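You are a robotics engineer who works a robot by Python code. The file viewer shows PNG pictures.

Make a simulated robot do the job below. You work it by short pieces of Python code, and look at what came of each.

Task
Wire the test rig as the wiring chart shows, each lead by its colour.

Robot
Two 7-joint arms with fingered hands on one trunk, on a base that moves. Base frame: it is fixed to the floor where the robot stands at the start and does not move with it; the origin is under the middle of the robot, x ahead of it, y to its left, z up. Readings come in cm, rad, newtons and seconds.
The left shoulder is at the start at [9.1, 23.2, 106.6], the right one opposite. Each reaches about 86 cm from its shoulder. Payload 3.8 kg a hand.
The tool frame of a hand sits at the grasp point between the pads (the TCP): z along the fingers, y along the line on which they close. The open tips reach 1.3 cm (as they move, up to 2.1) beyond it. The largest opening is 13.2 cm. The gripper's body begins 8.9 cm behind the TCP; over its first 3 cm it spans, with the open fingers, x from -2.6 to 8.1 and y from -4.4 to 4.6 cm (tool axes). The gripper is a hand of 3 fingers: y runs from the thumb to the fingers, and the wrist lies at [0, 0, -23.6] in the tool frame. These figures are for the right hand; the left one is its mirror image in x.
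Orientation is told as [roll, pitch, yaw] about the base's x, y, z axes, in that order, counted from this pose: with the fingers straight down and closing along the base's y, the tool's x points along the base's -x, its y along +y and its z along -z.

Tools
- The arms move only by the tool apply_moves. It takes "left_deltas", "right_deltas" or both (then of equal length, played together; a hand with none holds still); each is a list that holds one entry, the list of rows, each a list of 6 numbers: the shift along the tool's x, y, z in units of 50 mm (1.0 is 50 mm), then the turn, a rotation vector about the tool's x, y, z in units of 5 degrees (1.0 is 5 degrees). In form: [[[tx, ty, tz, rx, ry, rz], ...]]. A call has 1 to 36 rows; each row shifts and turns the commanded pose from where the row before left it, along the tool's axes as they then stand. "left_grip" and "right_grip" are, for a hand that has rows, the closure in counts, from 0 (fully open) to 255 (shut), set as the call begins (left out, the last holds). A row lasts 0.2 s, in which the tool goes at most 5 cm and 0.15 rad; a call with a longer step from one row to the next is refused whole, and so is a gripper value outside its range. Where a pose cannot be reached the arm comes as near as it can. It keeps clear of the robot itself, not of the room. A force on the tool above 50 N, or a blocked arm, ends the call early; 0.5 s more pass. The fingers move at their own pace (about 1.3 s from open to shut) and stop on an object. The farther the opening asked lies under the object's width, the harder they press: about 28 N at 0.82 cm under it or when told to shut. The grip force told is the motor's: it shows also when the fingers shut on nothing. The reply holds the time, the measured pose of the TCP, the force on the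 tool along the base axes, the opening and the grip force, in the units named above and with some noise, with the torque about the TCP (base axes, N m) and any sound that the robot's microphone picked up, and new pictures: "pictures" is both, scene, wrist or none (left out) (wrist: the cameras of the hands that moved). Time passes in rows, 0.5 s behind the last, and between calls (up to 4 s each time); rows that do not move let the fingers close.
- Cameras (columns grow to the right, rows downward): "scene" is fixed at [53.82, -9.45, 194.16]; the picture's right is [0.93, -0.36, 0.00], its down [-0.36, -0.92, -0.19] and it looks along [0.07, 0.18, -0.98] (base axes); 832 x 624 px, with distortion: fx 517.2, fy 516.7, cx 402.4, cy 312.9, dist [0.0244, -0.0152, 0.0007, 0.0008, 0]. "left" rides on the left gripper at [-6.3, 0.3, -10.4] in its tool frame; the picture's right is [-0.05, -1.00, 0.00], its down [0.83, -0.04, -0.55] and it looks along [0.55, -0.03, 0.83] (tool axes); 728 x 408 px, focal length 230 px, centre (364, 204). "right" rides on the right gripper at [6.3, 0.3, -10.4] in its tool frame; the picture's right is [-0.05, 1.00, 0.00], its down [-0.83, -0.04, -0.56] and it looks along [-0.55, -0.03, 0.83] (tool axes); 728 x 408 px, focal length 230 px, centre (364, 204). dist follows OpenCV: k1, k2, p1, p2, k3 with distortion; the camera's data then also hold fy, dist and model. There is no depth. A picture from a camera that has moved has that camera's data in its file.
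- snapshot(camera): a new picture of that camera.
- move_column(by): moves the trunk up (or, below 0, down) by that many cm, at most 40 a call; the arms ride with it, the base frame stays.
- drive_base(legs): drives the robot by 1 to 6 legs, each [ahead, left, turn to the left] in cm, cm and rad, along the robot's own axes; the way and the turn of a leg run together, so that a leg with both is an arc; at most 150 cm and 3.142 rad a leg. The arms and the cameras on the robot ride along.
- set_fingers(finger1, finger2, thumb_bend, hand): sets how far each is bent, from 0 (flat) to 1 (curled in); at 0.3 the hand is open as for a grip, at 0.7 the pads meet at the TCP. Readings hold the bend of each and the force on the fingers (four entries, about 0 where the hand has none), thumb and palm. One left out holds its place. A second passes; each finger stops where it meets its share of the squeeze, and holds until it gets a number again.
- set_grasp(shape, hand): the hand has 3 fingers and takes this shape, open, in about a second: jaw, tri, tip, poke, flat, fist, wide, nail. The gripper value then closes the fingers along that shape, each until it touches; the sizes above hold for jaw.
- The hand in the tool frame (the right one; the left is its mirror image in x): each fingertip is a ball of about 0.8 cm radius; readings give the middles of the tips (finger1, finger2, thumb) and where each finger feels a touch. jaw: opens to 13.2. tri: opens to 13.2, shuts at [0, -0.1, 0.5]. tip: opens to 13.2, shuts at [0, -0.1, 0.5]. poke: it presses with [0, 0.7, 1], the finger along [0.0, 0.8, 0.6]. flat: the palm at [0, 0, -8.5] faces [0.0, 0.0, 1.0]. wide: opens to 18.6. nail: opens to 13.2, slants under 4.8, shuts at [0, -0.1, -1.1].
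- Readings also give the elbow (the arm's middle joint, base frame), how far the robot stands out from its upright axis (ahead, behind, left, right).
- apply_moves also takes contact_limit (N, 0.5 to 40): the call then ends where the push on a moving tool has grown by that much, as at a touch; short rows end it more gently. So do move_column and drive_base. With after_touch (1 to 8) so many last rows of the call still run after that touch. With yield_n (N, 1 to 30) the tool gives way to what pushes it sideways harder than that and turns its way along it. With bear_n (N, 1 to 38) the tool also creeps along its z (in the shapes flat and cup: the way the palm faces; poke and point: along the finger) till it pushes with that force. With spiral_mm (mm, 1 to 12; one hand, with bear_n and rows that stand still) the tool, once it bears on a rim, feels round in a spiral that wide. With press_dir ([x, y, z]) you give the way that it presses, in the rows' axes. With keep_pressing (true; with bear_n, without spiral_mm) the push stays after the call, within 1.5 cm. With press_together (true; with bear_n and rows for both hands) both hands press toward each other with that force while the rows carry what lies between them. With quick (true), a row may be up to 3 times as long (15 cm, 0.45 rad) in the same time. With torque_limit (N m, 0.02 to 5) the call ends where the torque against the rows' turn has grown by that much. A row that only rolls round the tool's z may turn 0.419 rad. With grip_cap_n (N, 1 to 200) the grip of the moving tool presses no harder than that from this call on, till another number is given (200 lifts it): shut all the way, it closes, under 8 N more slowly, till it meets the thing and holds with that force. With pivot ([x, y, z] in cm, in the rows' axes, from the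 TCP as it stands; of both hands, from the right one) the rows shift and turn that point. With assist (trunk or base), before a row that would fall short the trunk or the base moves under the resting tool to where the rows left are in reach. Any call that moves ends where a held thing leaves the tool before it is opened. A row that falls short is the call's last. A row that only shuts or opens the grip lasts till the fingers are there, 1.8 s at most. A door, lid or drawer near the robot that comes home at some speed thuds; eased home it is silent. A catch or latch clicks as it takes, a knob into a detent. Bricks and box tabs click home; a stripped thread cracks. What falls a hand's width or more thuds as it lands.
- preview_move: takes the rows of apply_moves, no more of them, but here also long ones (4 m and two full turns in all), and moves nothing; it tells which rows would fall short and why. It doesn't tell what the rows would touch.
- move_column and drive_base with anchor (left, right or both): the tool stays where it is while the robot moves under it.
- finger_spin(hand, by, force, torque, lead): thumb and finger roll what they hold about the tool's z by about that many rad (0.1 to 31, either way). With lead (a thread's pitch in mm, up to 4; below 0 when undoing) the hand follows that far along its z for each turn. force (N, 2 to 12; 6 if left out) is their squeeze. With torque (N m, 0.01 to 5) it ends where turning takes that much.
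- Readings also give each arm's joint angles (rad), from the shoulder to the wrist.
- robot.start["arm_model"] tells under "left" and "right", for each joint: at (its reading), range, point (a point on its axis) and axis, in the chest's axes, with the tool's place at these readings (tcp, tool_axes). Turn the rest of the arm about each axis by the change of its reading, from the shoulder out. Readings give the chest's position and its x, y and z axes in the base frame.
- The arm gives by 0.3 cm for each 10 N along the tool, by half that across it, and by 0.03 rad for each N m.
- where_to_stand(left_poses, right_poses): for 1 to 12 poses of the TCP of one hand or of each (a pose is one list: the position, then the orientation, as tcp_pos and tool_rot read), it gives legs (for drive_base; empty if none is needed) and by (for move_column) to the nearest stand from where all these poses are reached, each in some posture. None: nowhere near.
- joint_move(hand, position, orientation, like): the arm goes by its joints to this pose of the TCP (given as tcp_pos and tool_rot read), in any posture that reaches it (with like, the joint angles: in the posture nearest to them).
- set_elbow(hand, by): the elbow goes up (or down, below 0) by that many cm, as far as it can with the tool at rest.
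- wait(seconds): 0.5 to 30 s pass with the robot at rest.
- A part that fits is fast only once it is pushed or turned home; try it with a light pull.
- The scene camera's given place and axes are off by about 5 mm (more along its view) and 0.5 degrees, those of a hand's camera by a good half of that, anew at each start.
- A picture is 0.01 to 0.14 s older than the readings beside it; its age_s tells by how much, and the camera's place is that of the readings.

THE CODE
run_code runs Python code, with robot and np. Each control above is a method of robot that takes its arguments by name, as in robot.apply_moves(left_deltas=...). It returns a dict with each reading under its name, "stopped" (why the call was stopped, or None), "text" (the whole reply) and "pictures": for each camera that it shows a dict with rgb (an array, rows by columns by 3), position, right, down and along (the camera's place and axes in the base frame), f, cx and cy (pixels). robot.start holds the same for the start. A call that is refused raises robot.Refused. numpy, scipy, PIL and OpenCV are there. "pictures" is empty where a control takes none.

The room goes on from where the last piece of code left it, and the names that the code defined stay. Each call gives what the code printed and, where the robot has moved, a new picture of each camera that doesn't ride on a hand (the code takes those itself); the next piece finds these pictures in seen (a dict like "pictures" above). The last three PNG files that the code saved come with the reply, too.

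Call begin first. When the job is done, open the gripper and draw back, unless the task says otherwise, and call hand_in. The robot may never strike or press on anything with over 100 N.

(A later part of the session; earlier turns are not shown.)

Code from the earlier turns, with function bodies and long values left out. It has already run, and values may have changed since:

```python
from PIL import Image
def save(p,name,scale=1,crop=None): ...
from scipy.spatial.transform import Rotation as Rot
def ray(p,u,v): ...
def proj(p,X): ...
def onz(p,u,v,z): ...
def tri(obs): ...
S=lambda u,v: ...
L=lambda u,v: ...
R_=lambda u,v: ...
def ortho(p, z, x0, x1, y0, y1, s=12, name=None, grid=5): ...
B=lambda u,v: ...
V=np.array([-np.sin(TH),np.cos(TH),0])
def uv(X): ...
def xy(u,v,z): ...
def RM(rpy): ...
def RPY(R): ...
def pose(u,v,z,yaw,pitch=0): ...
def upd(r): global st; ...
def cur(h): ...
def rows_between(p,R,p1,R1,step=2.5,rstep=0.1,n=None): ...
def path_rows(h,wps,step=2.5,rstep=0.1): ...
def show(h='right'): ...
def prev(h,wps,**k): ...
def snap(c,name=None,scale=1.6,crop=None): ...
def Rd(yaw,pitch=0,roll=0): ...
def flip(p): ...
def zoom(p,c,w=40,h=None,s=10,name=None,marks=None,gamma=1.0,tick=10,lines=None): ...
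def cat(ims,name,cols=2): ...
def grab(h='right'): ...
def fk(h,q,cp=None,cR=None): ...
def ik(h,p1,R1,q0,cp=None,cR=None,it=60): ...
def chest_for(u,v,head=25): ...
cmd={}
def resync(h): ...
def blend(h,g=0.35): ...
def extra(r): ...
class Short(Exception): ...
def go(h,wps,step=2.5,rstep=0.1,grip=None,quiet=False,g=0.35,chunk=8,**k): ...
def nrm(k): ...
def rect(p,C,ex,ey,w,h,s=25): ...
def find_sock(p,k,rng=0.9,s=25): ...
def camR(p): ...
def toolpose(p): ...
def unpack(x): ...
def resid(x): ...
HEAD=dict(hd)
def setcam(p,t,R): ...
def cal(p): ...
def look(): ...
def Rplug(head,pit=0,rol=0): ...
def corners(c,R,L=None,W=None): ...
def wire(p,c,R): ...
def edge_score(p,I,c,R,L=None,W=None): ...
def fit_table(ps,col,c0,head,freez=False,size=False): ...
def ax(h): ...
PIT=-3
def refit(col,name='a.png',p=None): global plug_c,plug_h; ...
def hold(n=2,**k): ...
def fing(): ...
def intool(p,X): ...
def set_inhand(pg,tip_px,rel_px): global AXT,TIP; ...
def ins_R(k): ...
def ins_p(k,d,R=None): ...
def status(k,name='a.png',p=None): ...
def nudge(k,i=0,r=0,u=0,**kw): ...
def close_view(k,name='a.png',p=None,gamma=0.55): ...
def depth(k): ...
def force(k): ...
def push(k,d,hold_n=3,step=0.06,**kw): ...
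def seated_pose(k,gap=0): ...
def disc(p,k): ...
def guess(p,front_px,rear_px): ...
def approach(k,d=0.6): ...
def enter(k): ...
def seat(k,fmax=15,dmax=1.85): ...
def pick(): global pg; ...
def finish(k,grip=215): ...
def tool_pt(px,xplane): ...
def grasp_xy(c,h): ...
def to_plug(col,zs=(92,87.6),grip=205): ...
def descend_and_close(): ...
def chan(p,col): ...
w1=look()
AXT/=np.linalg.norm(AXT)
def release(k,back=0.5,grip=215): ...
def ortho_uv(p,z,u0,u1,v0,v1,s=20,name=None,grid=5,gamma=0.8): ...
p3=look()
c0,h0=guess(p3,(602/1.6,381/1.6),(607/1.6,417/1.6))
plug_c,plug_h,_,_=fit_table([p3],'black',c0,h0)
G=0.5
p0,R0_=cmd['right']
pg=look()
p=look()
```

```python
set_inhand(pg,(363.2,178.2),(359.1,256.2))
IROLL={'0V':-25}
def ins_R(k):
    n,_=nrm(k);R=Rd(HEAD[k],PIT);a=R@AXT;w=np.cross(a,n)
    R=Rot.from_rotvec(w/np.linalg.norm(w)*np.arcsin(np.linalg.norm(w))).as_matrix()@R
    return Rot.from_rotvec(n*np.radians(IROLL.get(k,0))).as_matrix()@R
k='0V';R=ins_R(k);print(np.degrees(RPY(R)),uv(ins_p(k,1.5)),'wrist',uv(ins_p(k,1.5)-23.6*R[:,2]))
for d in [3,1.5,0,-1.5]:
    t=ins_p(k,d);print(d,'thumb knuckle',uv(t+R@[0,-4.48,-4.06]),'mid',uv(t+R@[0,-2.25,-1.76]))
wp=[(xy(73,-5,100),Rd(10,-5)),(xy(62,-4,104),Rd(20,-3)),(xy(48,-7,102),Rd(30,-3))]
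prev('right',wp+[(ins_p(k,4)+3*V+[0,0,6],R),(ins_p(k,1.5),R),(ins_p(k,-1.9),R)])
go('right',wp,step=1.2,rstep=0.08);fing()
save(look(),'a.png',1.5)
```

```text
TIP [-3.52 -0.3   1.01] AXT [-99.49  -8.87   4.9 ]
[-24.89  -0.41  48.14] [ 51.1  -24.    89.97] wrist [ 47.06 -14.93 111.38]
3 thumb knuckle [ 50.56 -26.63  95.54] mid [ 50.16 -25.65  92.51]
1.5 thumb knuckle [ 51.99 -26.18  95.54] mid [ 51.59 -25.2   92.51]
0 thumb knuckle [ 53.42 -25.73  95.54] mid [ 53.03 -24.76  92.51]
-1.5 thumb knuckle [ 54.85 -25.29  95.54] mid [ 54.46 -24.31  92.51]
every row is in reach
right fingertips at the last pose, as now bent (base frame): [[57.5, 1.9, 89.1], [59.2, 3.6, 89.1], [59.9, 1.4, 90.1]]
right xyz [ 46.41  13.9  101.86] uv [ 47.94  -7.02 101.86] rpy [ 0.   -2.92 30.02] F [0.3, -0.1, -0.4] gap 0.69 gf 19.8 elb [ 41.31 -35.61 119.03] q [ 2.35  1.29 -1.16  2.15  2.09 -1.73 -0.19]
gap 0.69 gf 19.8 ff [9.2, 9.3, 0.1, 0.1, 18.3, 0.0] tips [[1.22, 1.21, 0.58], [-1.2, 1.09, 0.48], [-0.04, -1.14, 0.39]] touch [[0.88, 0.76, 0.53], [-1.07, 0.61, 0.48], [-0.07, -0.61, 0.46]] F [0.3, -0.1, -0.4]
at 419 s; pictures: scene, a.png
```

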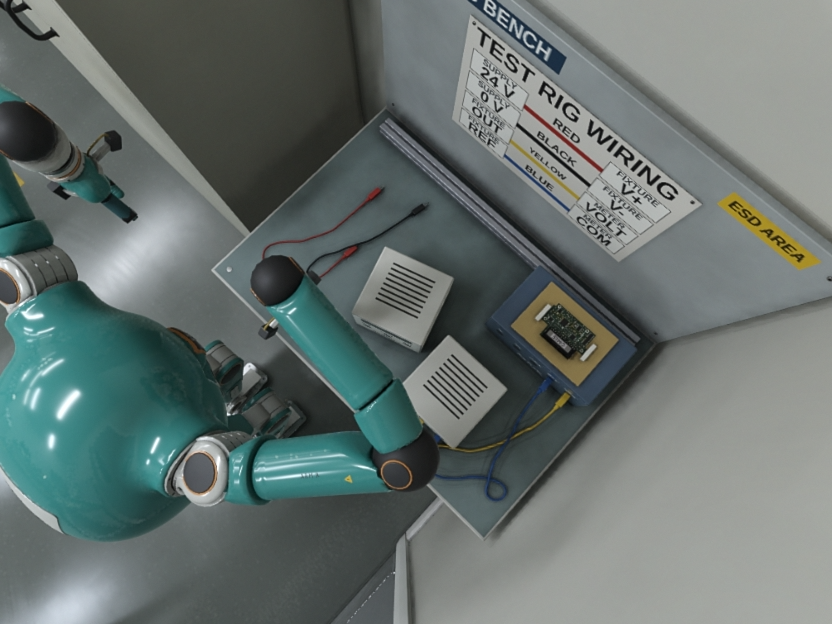

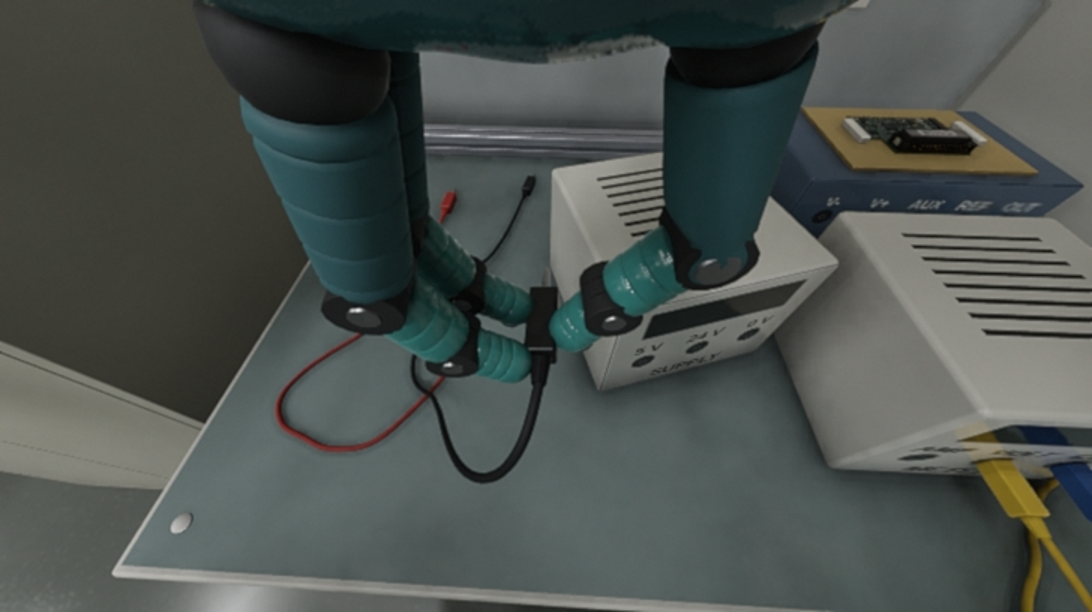

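```python
wp=[(xy(47,-7,111),Rd(30,-12)),(xy(47,-19,111),Rd(42,-12))]
prev('right',wp)
go('right',wp,step=1.2,rstep=0.08);fing()
save(snap('scene'),'b.png',3,(230,170,500,400));save(look(),'a.png',1.5)
```

```text
every row is in reach
right fingertips at the last pose, as now bent (base frame): [[49.0, 2.9, 110.2], [50.8, 4.3, 110.8], [51.4, 1.9, 110.7]]
right xyz [ 50.48   2.7  110.91] uv [ 46.89 -18.89 110.91] rpy [ -0.52 -12.26  42.11] F [-0.1, 0.5, -0.6] gap 0.64 gf 19.7 elb [ 30.93 -43.29 118.38] q [ 2.4   1.67 -0.97  2.09  2.17 -1.92 -0.73]
gap 0.64 gf 19.7 ff [9.4, 9.0, 0.0, 0.0, 18.2, 0.0] tips [[1.22, 1.21, 0.58], [-1.2, 1.09, 0.48], [-0.04, -1.14, 0.39]] touch [[0.92, 0.7, 0.56], [-1.14, 0.63, 0.53], [-0.12, -0.44, 0.48]] F [-0.1, 0.5, -0.6]
at 424 s; pictures: scene, b.png, a.png
```

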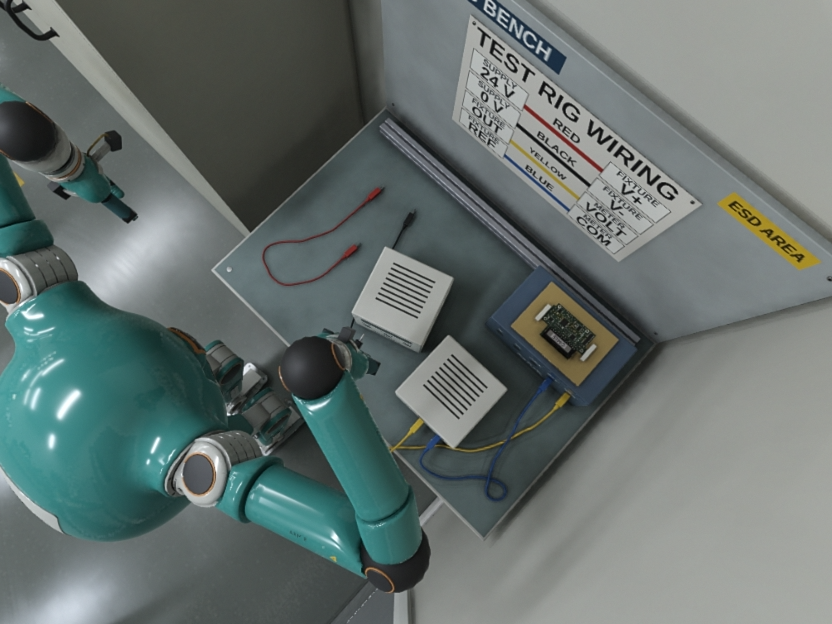

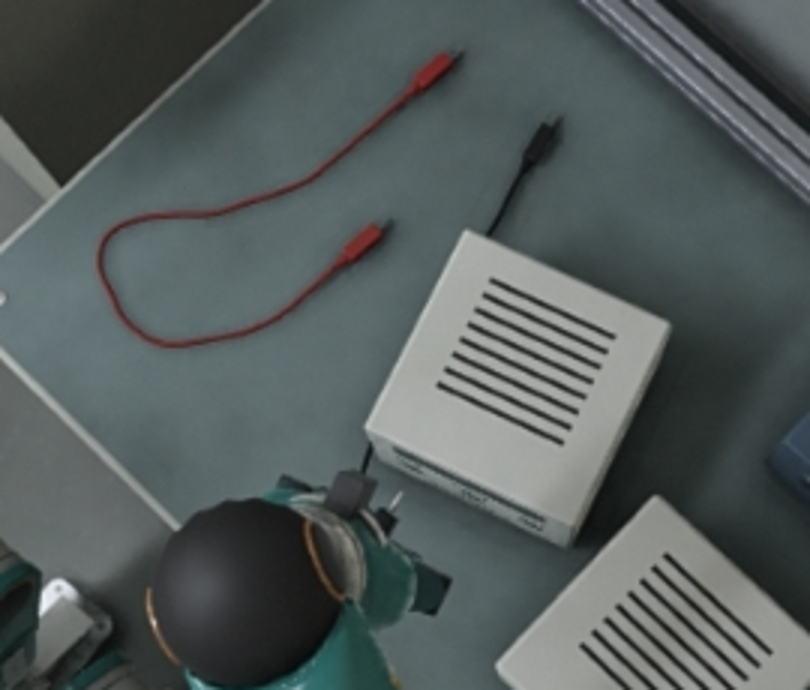

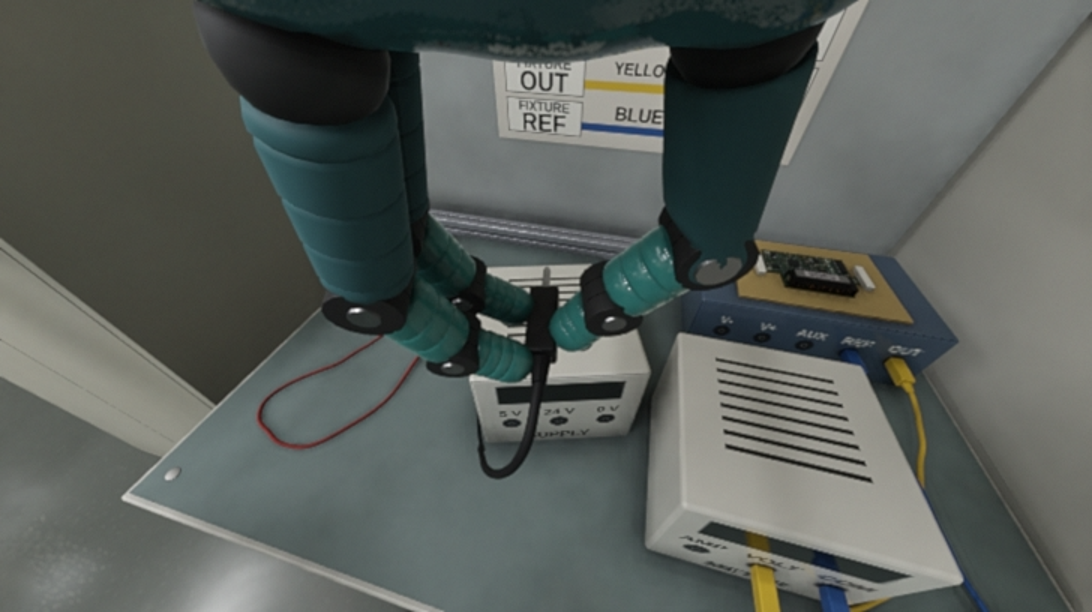

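```python
n,rt=nrm(k)
go('right',[(ins_p(k,6)-4*rt+[0,0,8],R),(ins_p(k,5)-3*rt+[0,0,0.5],R)],step=1.0,rstep=0.06,contact_limit=4);fing()
w1=look()
go('right',[(ins_p(k,1.7)-1*rt,R),(ins_p(k,1.7),R)],step=0.3,contact_limit=3)
fing();p=status(k);cat([Image.fromarray(w1['rgb']),zoom(p,(361,218),30,50,8,gamma=0.8)],'b.png')
```

```text
['right hand out of reach, approached as far as the arm can: row 22 (row 22: joint 4, 6 at its end (1 is at the shoulder); short by 1.0 cm and 0.017 rad)']
right xyz [51.69 -0.44 91.44] uv [ 46.66 -22.24  91.44] rpy [-24.52  -0.34  47.5 ] F [-0.2, -0.6, 0.3] gap 0.63 gf 19.4 elb [ 37.66 -42.6  110.11] q [ 1.75  1.48 -0.87  2.51  1.65 -2.01 -0.53]
Traceback (most recent call last):
  File "code65", line 3, in <module>
    go('right',[(ins_p(k,6)-4*rt+[0,0,8],R),(ins_p(k,5)-3*rt+[0,0,0.5],R)],step=1.0,rstep=0.06,contact_limit=4);fing()
    ~~^^^^^^^^^^^^^^^^^^^^^^^^^^^^^^^^^^^^^^^^^^^^^^^^^^^^^^^^^^^^^^^^^^^^^^^^^^^^^^^^^^^^^^^^^^^^^^^^^^^^^^^^^
  File "code15", line 23, in go
    resync(h);show(h);raise Short()
                      ^^^^^^^^^^^^^
Short
at 432 s; pictures: scene
```

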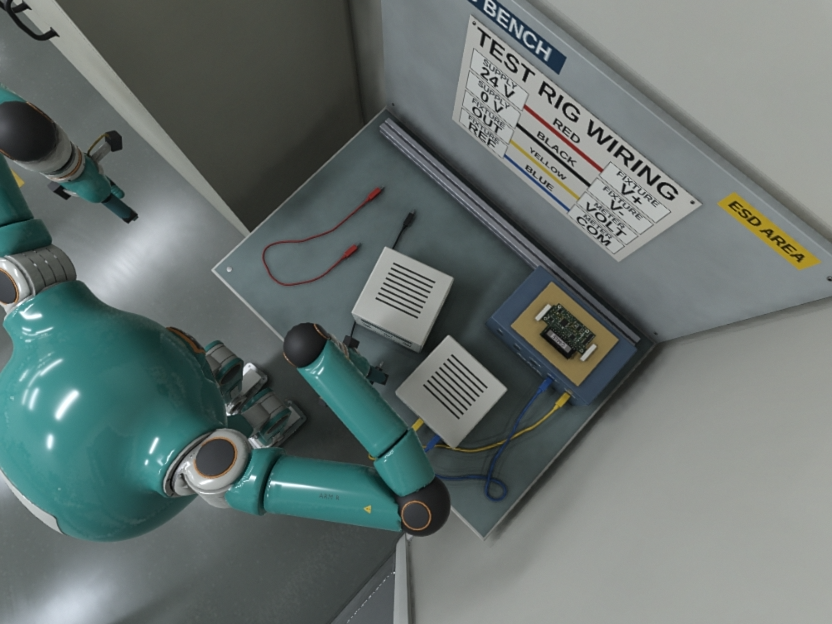

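```python
go('right',[(ins_p(k,3)-2*rt+[0,0,1.2],R)],step=0.4,contact_limit=3)
r=upd(robot.set_elbow(hand='right',by=4));print(extra(r));resync('right');show()
go('right',[(ins_p(k,1.7)-1*rt,R),(ins_p(k,1.7),R)],step=0.3,contact_limit=3)
fing();p=status(k);zoom(p,(361,218),30,50,8,'b.png',gamma=0.8)
```

```text
right xyz [53.95  0.14 91.13] uv [ 48.95 -22.67  91.13] rpy [-24.69  -0.52  47.9 ] F [-0.3, -0.1, 0.0] gap 0.68 gf 19.5 elb [ 37.33 -42.13 111.54] q [ 1.88  1.51 -1.07  2.44  1.59 -1.92 -0.62]
[]
right xyz [53.95  0.15 91.18] uv [ 48.96 -22.66  91.18] rpy [-24.69  -0.52  47.9 ] F [-0.4, 0.1, 0.1] gap 0.67 gf 19.8 elb [ 36.01 -41.79 116.  ] q [ 2.25  1.55 -1.5   2.45  1.61 -1.77 -0.62]
right xyz [56.37 -0.15 90.01] uv [ 51.03 -23.96  90.01] rpy [-25.04  -0.69  48.53] F [-0.4, 0.5, 0.4] gap 0.67 gf 19.6 elb [ 35.77 -42.4  115.36] q [ 2.2   1.57 -1.51  2.4   1.53 -1.75 -0.7 ]
gap 0.67 gf 19.6 ff [10.5, 9.3, 0.1, 0.0, 18.8, 0.0] tips [[1.18, 1.04, 0.53], [-1.25, 0.99, 0.54], [-0.09, -1.2, 0.4]] touch [[0.81, 0.72, 0.48], [-1.01, 0.46, 0.5], [-0.04, -0.61, 0.37]] F [-0.4, 0.5, 0.4]
tip rel socket (in,right,up) [-1.6  -0.05  0.04]
   24V 0.94 seen offset right,up [0.04 0.04]
   0V 0.95 seen offset right,up [0.03 0.02]
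at 438 s; pictures: scene, a.png, b.png
```

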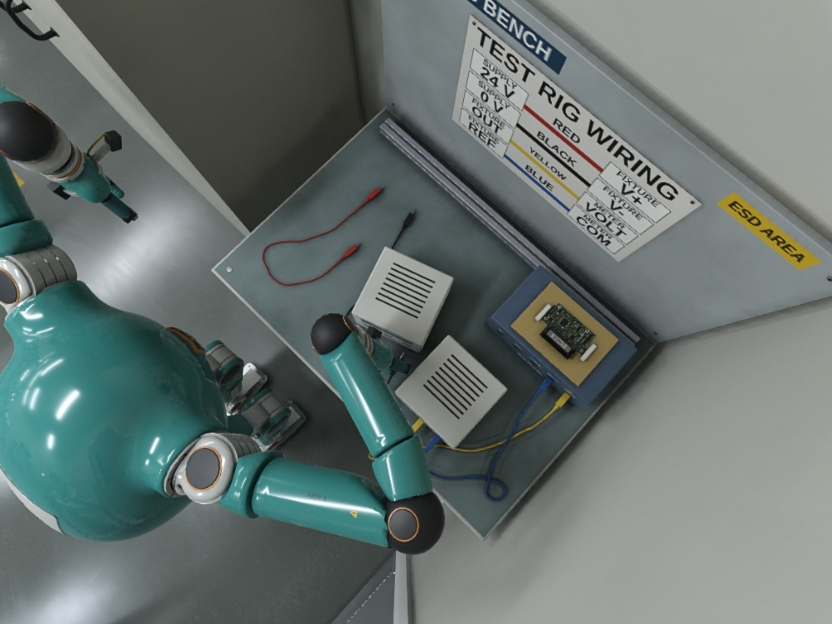

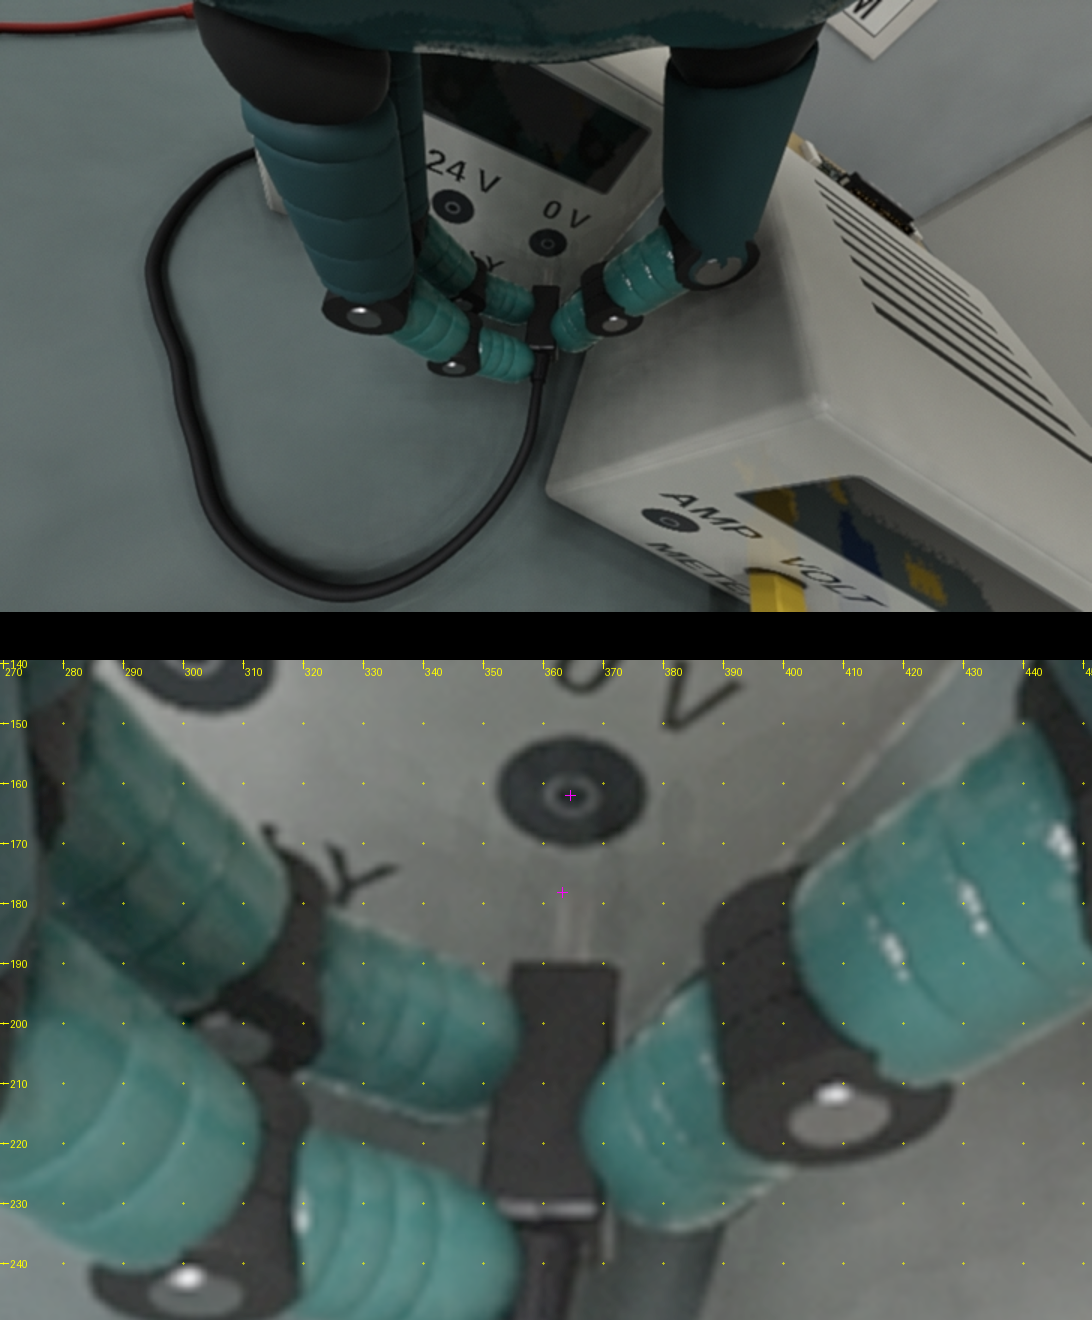

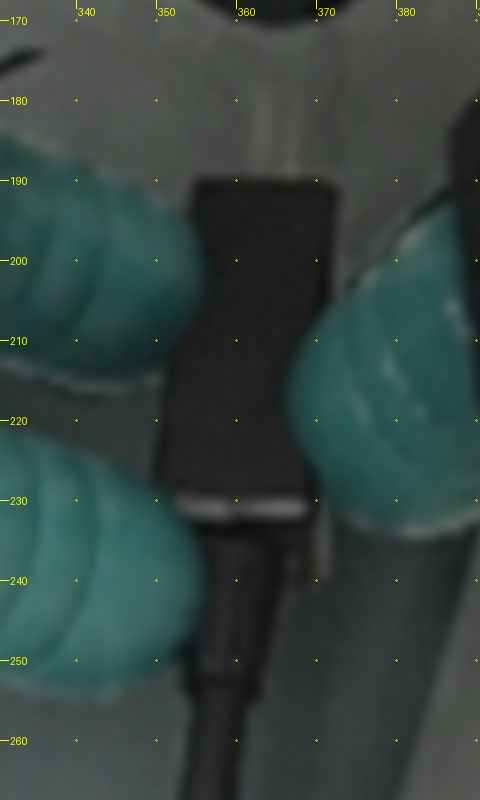

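```python
set_inhand(pg,(365.7,177.0),(358.2,254.3))
R=ins_R(k);go('right',[(ins_p(k,1.0),R)],quiet=True,step=0.4)
ok=False
if enter(k) and depth(k)[0]>0.25:
    ok=seat(k);print(ok)
    close_view(k,'b.png')
fing()
```

```text
TIP [-3.62 -0.47  1.02] AXT [-99.07 -12.73   4.88]
approach 0.93 need right,up [0.06 0.05] in -0.58
STOPPED: stopped in row 17 (right hand): the force on the tool changed by as much as was asked; the commanded pose now lies on the row's line, as far along as the tool got
["stopped in row 17 (right hand): the force on the tool changed by as much as was asked; the commanded pose now lies on the row's line, as far along as the tool got"]
depth [ 0.5  -0.    0.11] [-0.55  0.45 -0.8 ]
depth [ 0.44 -0.08  0.08] cmd 0.7 F [-4.57 -0.65 -1.24] T [-0.07, 0.08, 0.02] ff [15.2, 13.9, 0.1, 0.1, 25.3, 0.0] [[0.83, 0.77, 0.49], [-1.06, 0.63, 0.48], [-0.1, -0.44, 0.4]]
depth [ 0.79 -0.21  0.06] cmd 0.9 F [-2.71 -0.52 -1.62] T [-0.04, 0.06, 0.03] ff [14.8, 14.1, 0.0, 0.0, 25.2, 0.0] [[0.76, 0.74, 0.46], [-1.13, 0.53, 0.39], [-0.15, -0.47, 0.38]]
depth [ 0.78 -0.1   0.19] cmd 1.1 F [-4.45 -0.64 -1.72] T [-0.03, 0.05, 0.02] ff [15.5, 14.2, 0.0, 0.0, 25.2, 0.0] [[0.82, 0.85, 0.43], [-1.12, 0.66, 0.43], [-0.11, -0.48, 0.33]]
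depth [ 0.97 -0.06  0.14] cmd 1.3 F [-7.65 -1.43 -0.93] T [-0.06, 0.07, 0.06] ff [16.9, 14.5, 0.1, 0.1, 25.2, 0.0] [[0.72, 0.83, 0.44], [-1.15, 0.6, 0.4], [-0.11, -0.49, 0.3]]
depth [ 0.98 -0.18  0.11] cmd 1.5 F [-10.35  -1.6   -1.55] T [-0.06, 0.11, 0.04] ff [17.6, 14.4, 0.0, 0.0, 25.5, 0.1] [[0.79, 0.79, 0.46], [-1.16, 0.56, 0.43], [-0.13, -0.51, 0.39]]
depth [ 1.1  -0.02  0.09] cmd 1.7 F [-13.02  -1.41  -1.52] T [-0.08, 0.13, -0.01] ff [18.5, 14.4, 0.1, 0.1, 25.6, 0.1] [[0.86, 0.77, 0.48], [-1.15, 0.62, 0.46], [-0.06, -0.55, 0.47]]
['heard: snap']
depth [ 1.47 -0.04  0.07] cmd 1.9 F [-9.84 -1.65 -1.96] T [-0.07, 0.07, 0.0] ff [17.4, 14.4, 0.1, 0.0, 25.0, 0.0] [[0.77, 0.81, 0.45], [-1.14, 0.56, 0.41], [-0.05, -0.49, 0.4]]
True
tip rel socket (in,right,up) [ 1.44 -0.04  0.11]
  seen 0.68 [-0.03  0.11] px [364.07 194.11]  => move right,up [0.01 0.  ]
gap 0.72 gf 28.1 ff [17.4, 14.4, 0.1, 0.0, 25.0, 0.0] tips [[1.14, 1.14, 0.51], [-1.22, 1.13, 0.56], [0.04, -1.12, 0.28]] touch [[0.77, 0.81, 0.45], [-1.14, 0.56, 0.41], [-0.05, -0.49, 0.4]] F [-8.38, -5.41, -1.96]
at 454 s; pictures: scene, a.png, b.png
```

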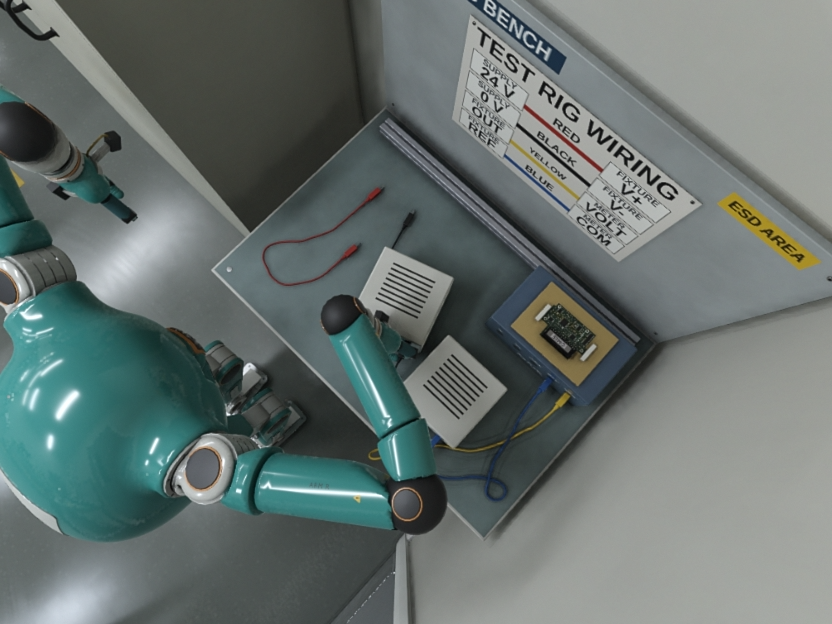

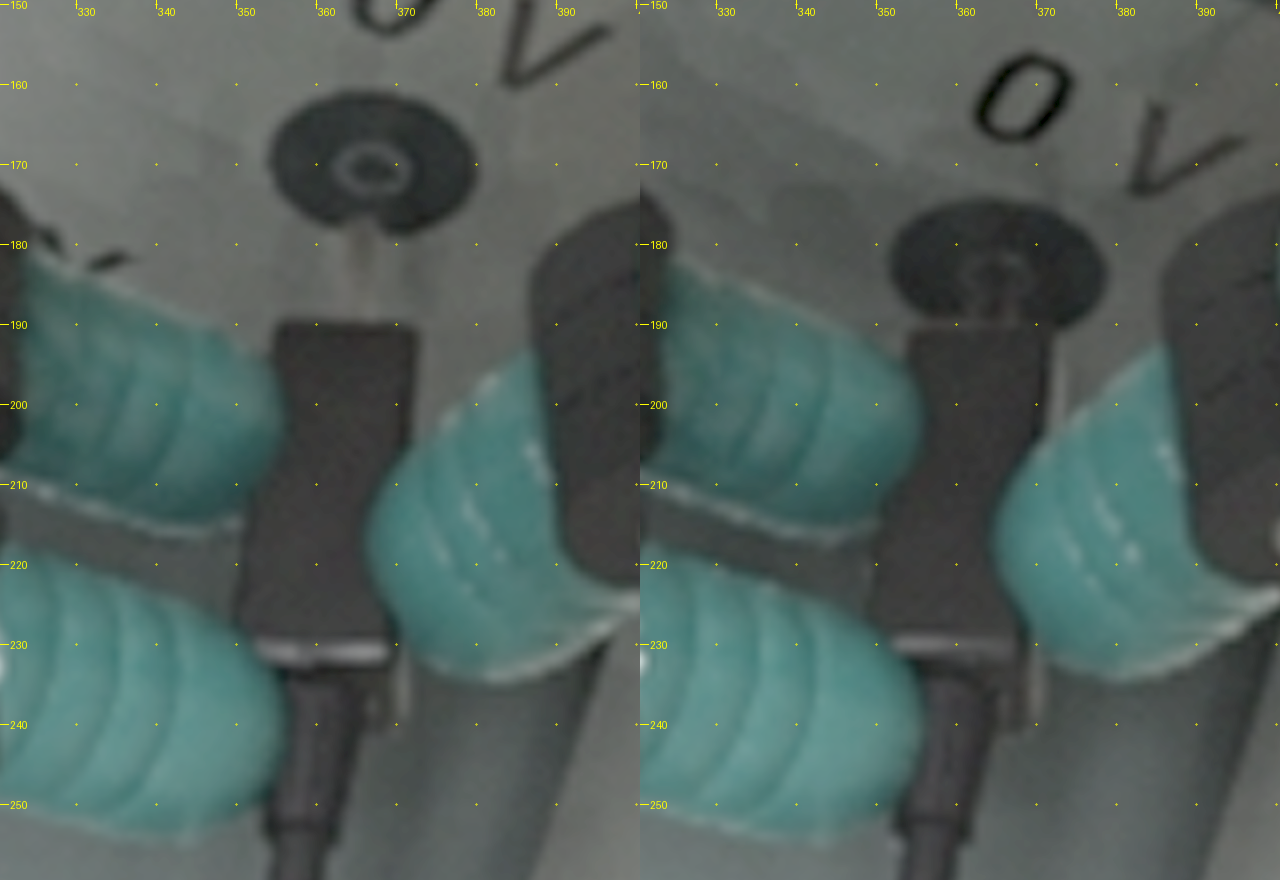

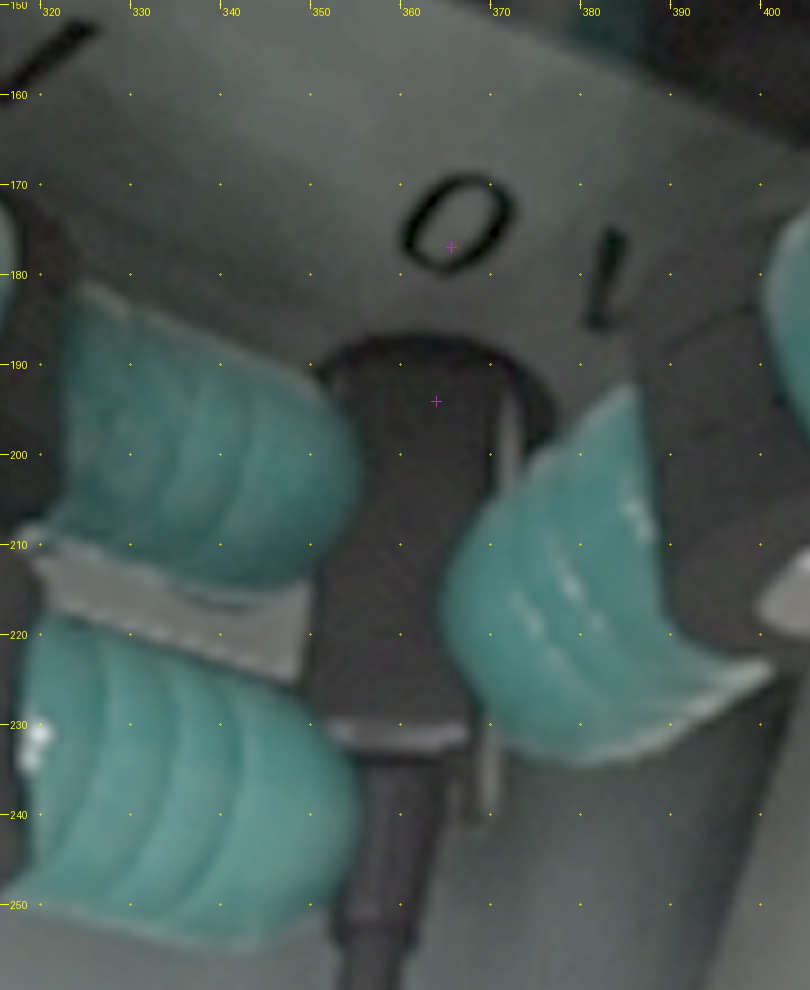

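```python
def finish(k,grip=215):
    push(k,0.12)
    push(k,-0.45)
    for i in range(6):
        if force(k)[0]>1.2:break
        push(k,-0.09)
    push(k,0.55);push(k,-0.4)
    pa=look()
    hold(3,right_grip=grip);fing()
    go('right',[(cmd['right'][0]-2.0*cmd['right'][1][:,2]-0.4*nrm(k)[0],None)],step=0.4,quiet=True,contact_limit=4)
    p1=look();c_,R_p=seated_pose(k);R_p=Rplug(HEAD[k],0,IROLL.get(k,0))
    cat([zoom(pa,(361,215),35,55,8,gamma=0.5),zoom(p1,proj(p1,c_)[0],35,55,8,gamma=0.5,lines=wire(p1,c_,R_p)+disc(p1,k))],'a.png')
finish(k)
p0,R0_=cmd['right']
go('right',[(p0-4*R0_[:,2]-1*n,None),(xy(51,-17,102),Rd(42,-3))],step=1.0,contact_limit=5)
wp=[(xy(62,-6,103),Rd(40,-5)),(xy(73,-3,99),Rd(38,-5))];prev('right',wp)
go('right',wp,step=2,grip=200)
p3=look();save(p3,'b.png',1.5)
```

```text
depth [ 1.49 -0.    0.05] cmd 2.02 F [-13.18  -1.9   -1.78] T [-0.1, 0.1, 0.04] ff [18.4, 14.4, 0.0, 0.0, 25.2, 0.0] [[0.72, 0.85, 0.5], [-1.12, 0.55, 0.43], [-0.14, -0.46, 0.42]]
depth [ 1.45 -0.02  0.07] cmd 1.57 F [-3.45 -1.11 -2.37] T [-0.05, 0.05, 0.01] ff [15.0, 14.9, 0.0, 0.0, 24.3, 0.1] [[0.85, 0.8, 0.52], [-1.08, 0.6, 0.39], [0.02, -0.56, 0.42]]
depth [ 1.43 -0.03  0.07] cmd 1.48 F [-1.12 -0.46 -3.28] T [-0.05, 0.04, 0.03] ff [14.4, 15.0, 0.0, 0.0, 23.9, 0.0] [[0.73, 0.83, 0.48], [-1.07, 0.61, 0.49], [-0.07, -0.54, 0.39]]
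depth [ 1.44 -0.02  0.07] cmd 1.39 F [-1.15 -1.5  -3.55] T [-0.05, 0.09, 0.05] ff [14.5, 14.9, 0.0, 0.0, 24.0, 0.0] [[0.77, 0.78, 0.47], [-1.05, 0.55, 0.44], [-0.12, -0.51, 0.39]]
depth [1.63 0.06 0.11] cmd 1.3 F [ 2.4   0.1  -3.35] T [-0.02, 0.04, 0.03] ff [13.7, 14.0, 0.1, 0.1, 24.2, 0.0] [[0.8, 0.82, 0.49], [-1.11, 0.61, 0.37], [-0.12, -0.59, 0.36]]
depth [1.67 0.09 0.09] cmd 1.85 F [-8.41 -1.63 -2.  ] T [-0.03, 0.09, 0.02] ff [18.9, 14.1, 0.1, 0.0, 24.9, 0.0] [[0.87, 0.77, 0.53], [-1.12, 0.61, 0.38], [-0.07, -0.5, 0.37]]
depth [1.64 0.08 0.13] cmd 1.45 F [-0.77 -0.78 -3.32] T [-0.04, 0.07, 0.02] ff [15.9, 14.4, 0.0, 0.1, 23.9, 0.0] [[0.79, 0.87, 0.47], [-1.14, 0.56, 0.43], [-0.08, -0.5, 0.37]]
gap 1.96 gf 0.0 ff [0.0, 0.0, 0.0, 0.1, 0.0, 0.0] tips [[1.1, 1.88, 0.53], [-1.23, 1.72, 0.52], [0.04, -1.85, 0.35]] touch None F [-0.67, -0.1, -1.19]
right xyz [ 53.35   5.94 102.2 ] uv [ 50.86 -17.16 102.2 ] rpy [ 0.11 -2.81 41.94] F [-0.2, -0.9, 0.5] gap 1.96 gf 0.1 elb [ 34.5  -41.95 117.76] q [ 2.37  1.58 -1.29  2.09  2.06 -1.75 -0.78]
every row is in reach
right fingertips at the last pose, as now bent (base frame): [[65.3, 29.1, 98.4], [67.3, 30.5, 98.6], [68.6, 26.9, 98.6]]
right xyz [67.21 28.09 98.94] uv [72.78 -2.95 98.94] rpy [ 0.34 -4.87 38.39] F [0.1, -0.3, 0.2] gap 2.71 gf 0.1 elb [ 49.22 -22.81 116.85] q [ 2.32  0.82 -1.42  1.12  1.81 -1.66 -0.99]
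at 478 s; pictures: scene, a.png, b.png
```

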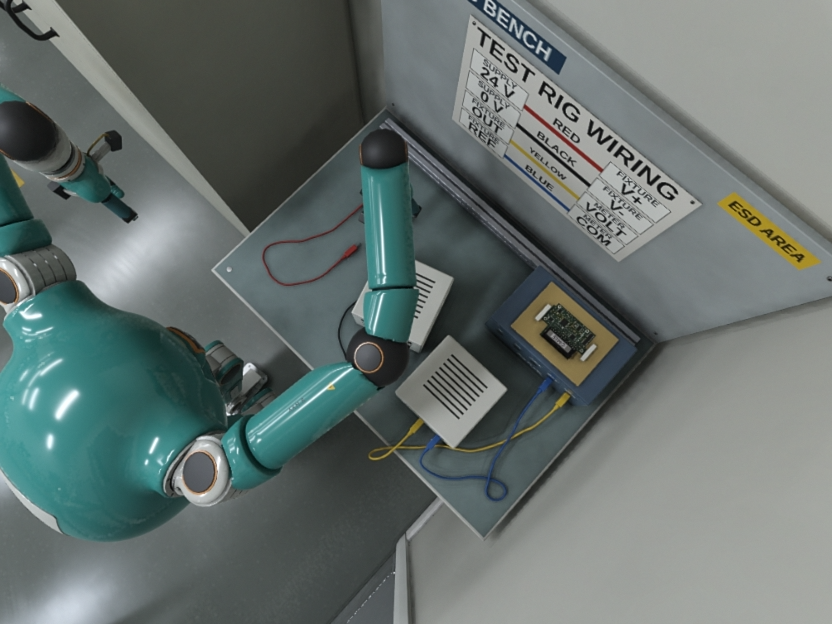

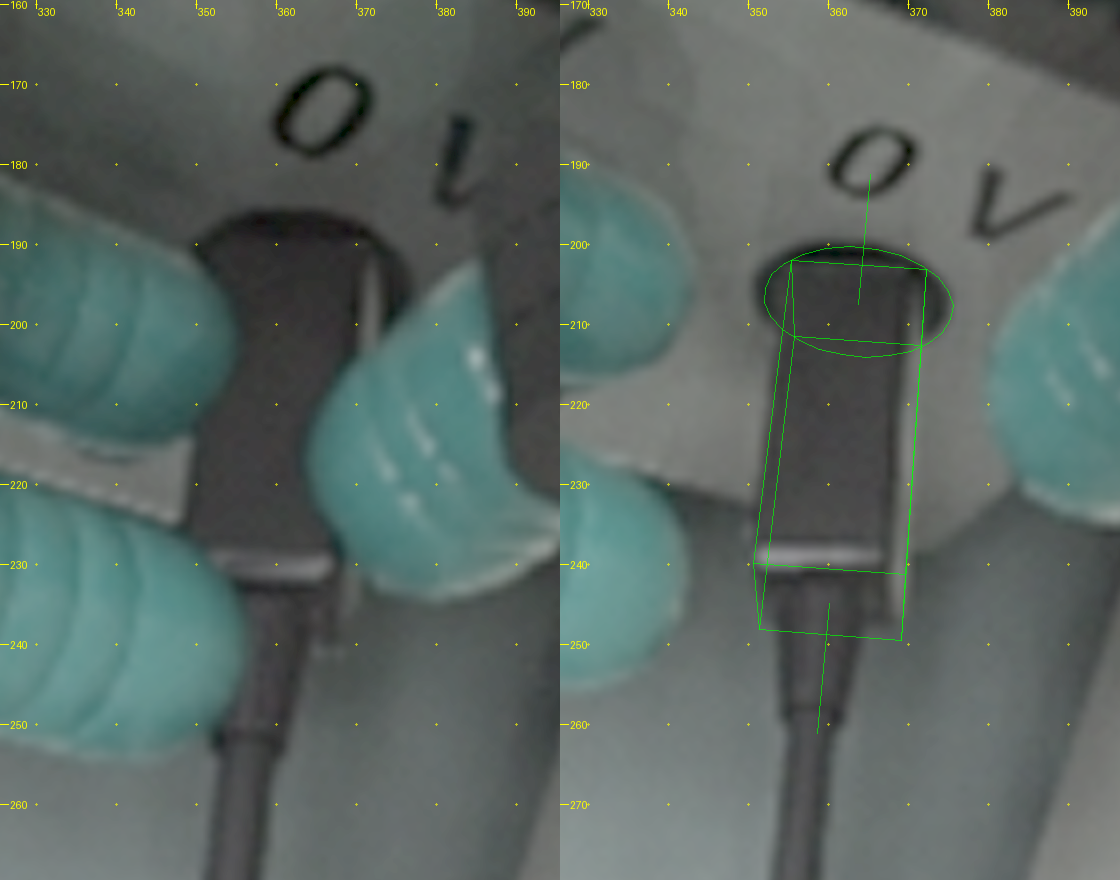

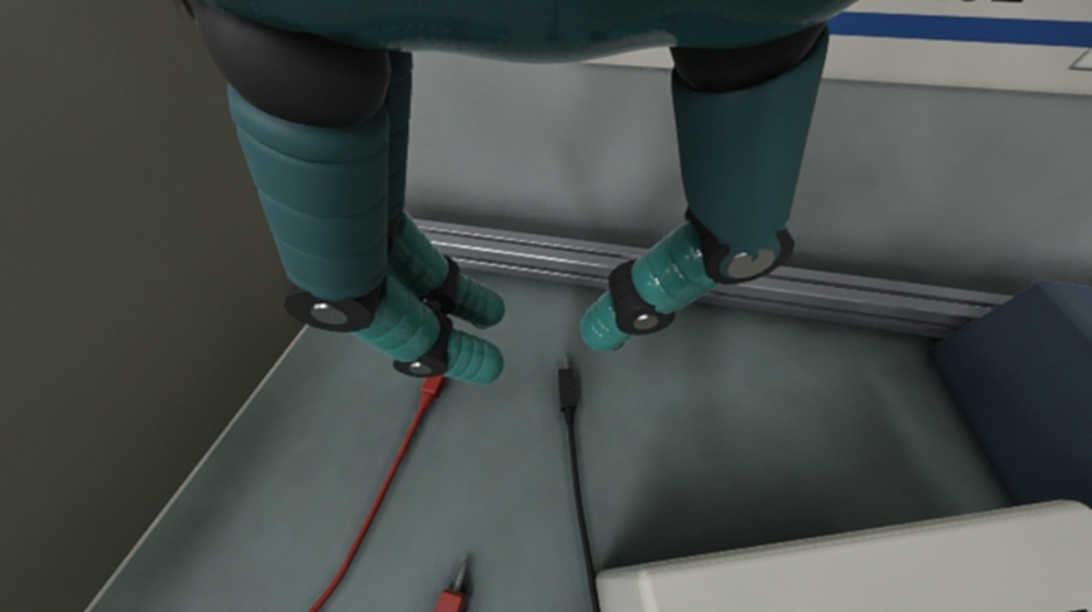

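```python
c0,h0=guess(p3,(567/1.5,374/1.5),(569/1.5,404/1.5));plug_c,plug_h,_,_=fit_table([p3],'black',c0,h0);print(uv(c0),h0,uv(plug_c),plug_h)
SH=0.31
if to_plug('black',zs=(91,87.6),grip=208): pick()
```

```text
[76.87 -4.01 85.66] 36.606202035424374 [76.78 -3.95 85.66] 36.803233259258114
refit [76.74 -3.91 85.66] 37.4 d [-0.06  0.02  0.  ]
refit [76.8  -4.23 85.66] 35.5 d [ 0.19 -0.27  0.  ]
STOPPED: stopped in row 14 (right hand): the force on the tool changed by as much as was asked; the commanded pose now lies on the row's line, as far along as the tool got
["stopped in row 14 (right hand): the force on the tool changed by as much as was asked; the commanded pose now lies on the row's line, as far along as the tool got"]
right xyz [71.07 28.51 86.45] uv [76.46 -4.2  86.45] rpy [ 0.11 -2.98 35.35] F [0.3, 0.5, 0.8] gap 2.42 gf 0.2 elb [ 50.92 -21.76 110.23] q [ 2.12  0.74 -1.46  0.99  1.72 -1.5  -1.04]
gap 2.42 gf 0.2 ff [0.7, 0.1, 0.0, 0.0, 0.1, 0.1] tips [[1.21, 1.96, 0.51], [-1.21, 1.91, 0.47], [0.01, -2.1, 0.39]] touch [[1.57, 1.99, 1.41], None, None] F [0.3, 0.5, 0.8]
gap 0.87 gf 4.3 ff [3.5, 2.8, 0.0, 0.0, 5.0, 0.0] tips [[1.16, 1.34, 0.51], [-1.18, 1.31, 0.61], [-0.04, -1.17, 0.37]] touch [[1.3, 0.89, 0.84], [-1.05, 0.72, 0.45], [-0.01, -0.48, 0.41]] F [-0.18, 0.3, 0.99]
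gap 0.79 gf 27.9 ff [13.0, 12.9, 0.1, 0.0, 25.6, 0.1] tips [[1.18, 1.21, 0.46], [-1.21, 1.2, 0.49], [0.02, -1.06, 0.21]] touch [[1.2, 0.7, 0.51], [-1.06, 0.68, 0.47], [-0.08, -0.52, 0.38]] F [-0.18, 0.07, 0.64]
right xyz [71.14 28.48 89.47] uv [76.51 -4.25 89.47] rpy [ 0.17 -3.09 35.41] F [-0.8, -0.1, -0.1] gap 0.79 gf 28.1 elb [ 50.56 -21.62 111.29] q [ 2.16  0.74 -1.44  0.97  1.73 -1.56 -1.05]
gap 0.79 gf 28.1 ff [12.8, 12.9, 0.0, 0.0, 25.5, 0.1] tips [[1.18, 1.21, 0.46], [-1.21, 1.2, 0.49], [0.02, -1.06, 0.21]] touch [[1.14, 0.72, 0.4], [-1.18, 0.75, 0.52], [0.01, -0.56, 0.46]] F [-0.8, -0.1, -0.1]
at 492 s; pictures: scene, b.png, a.png
```

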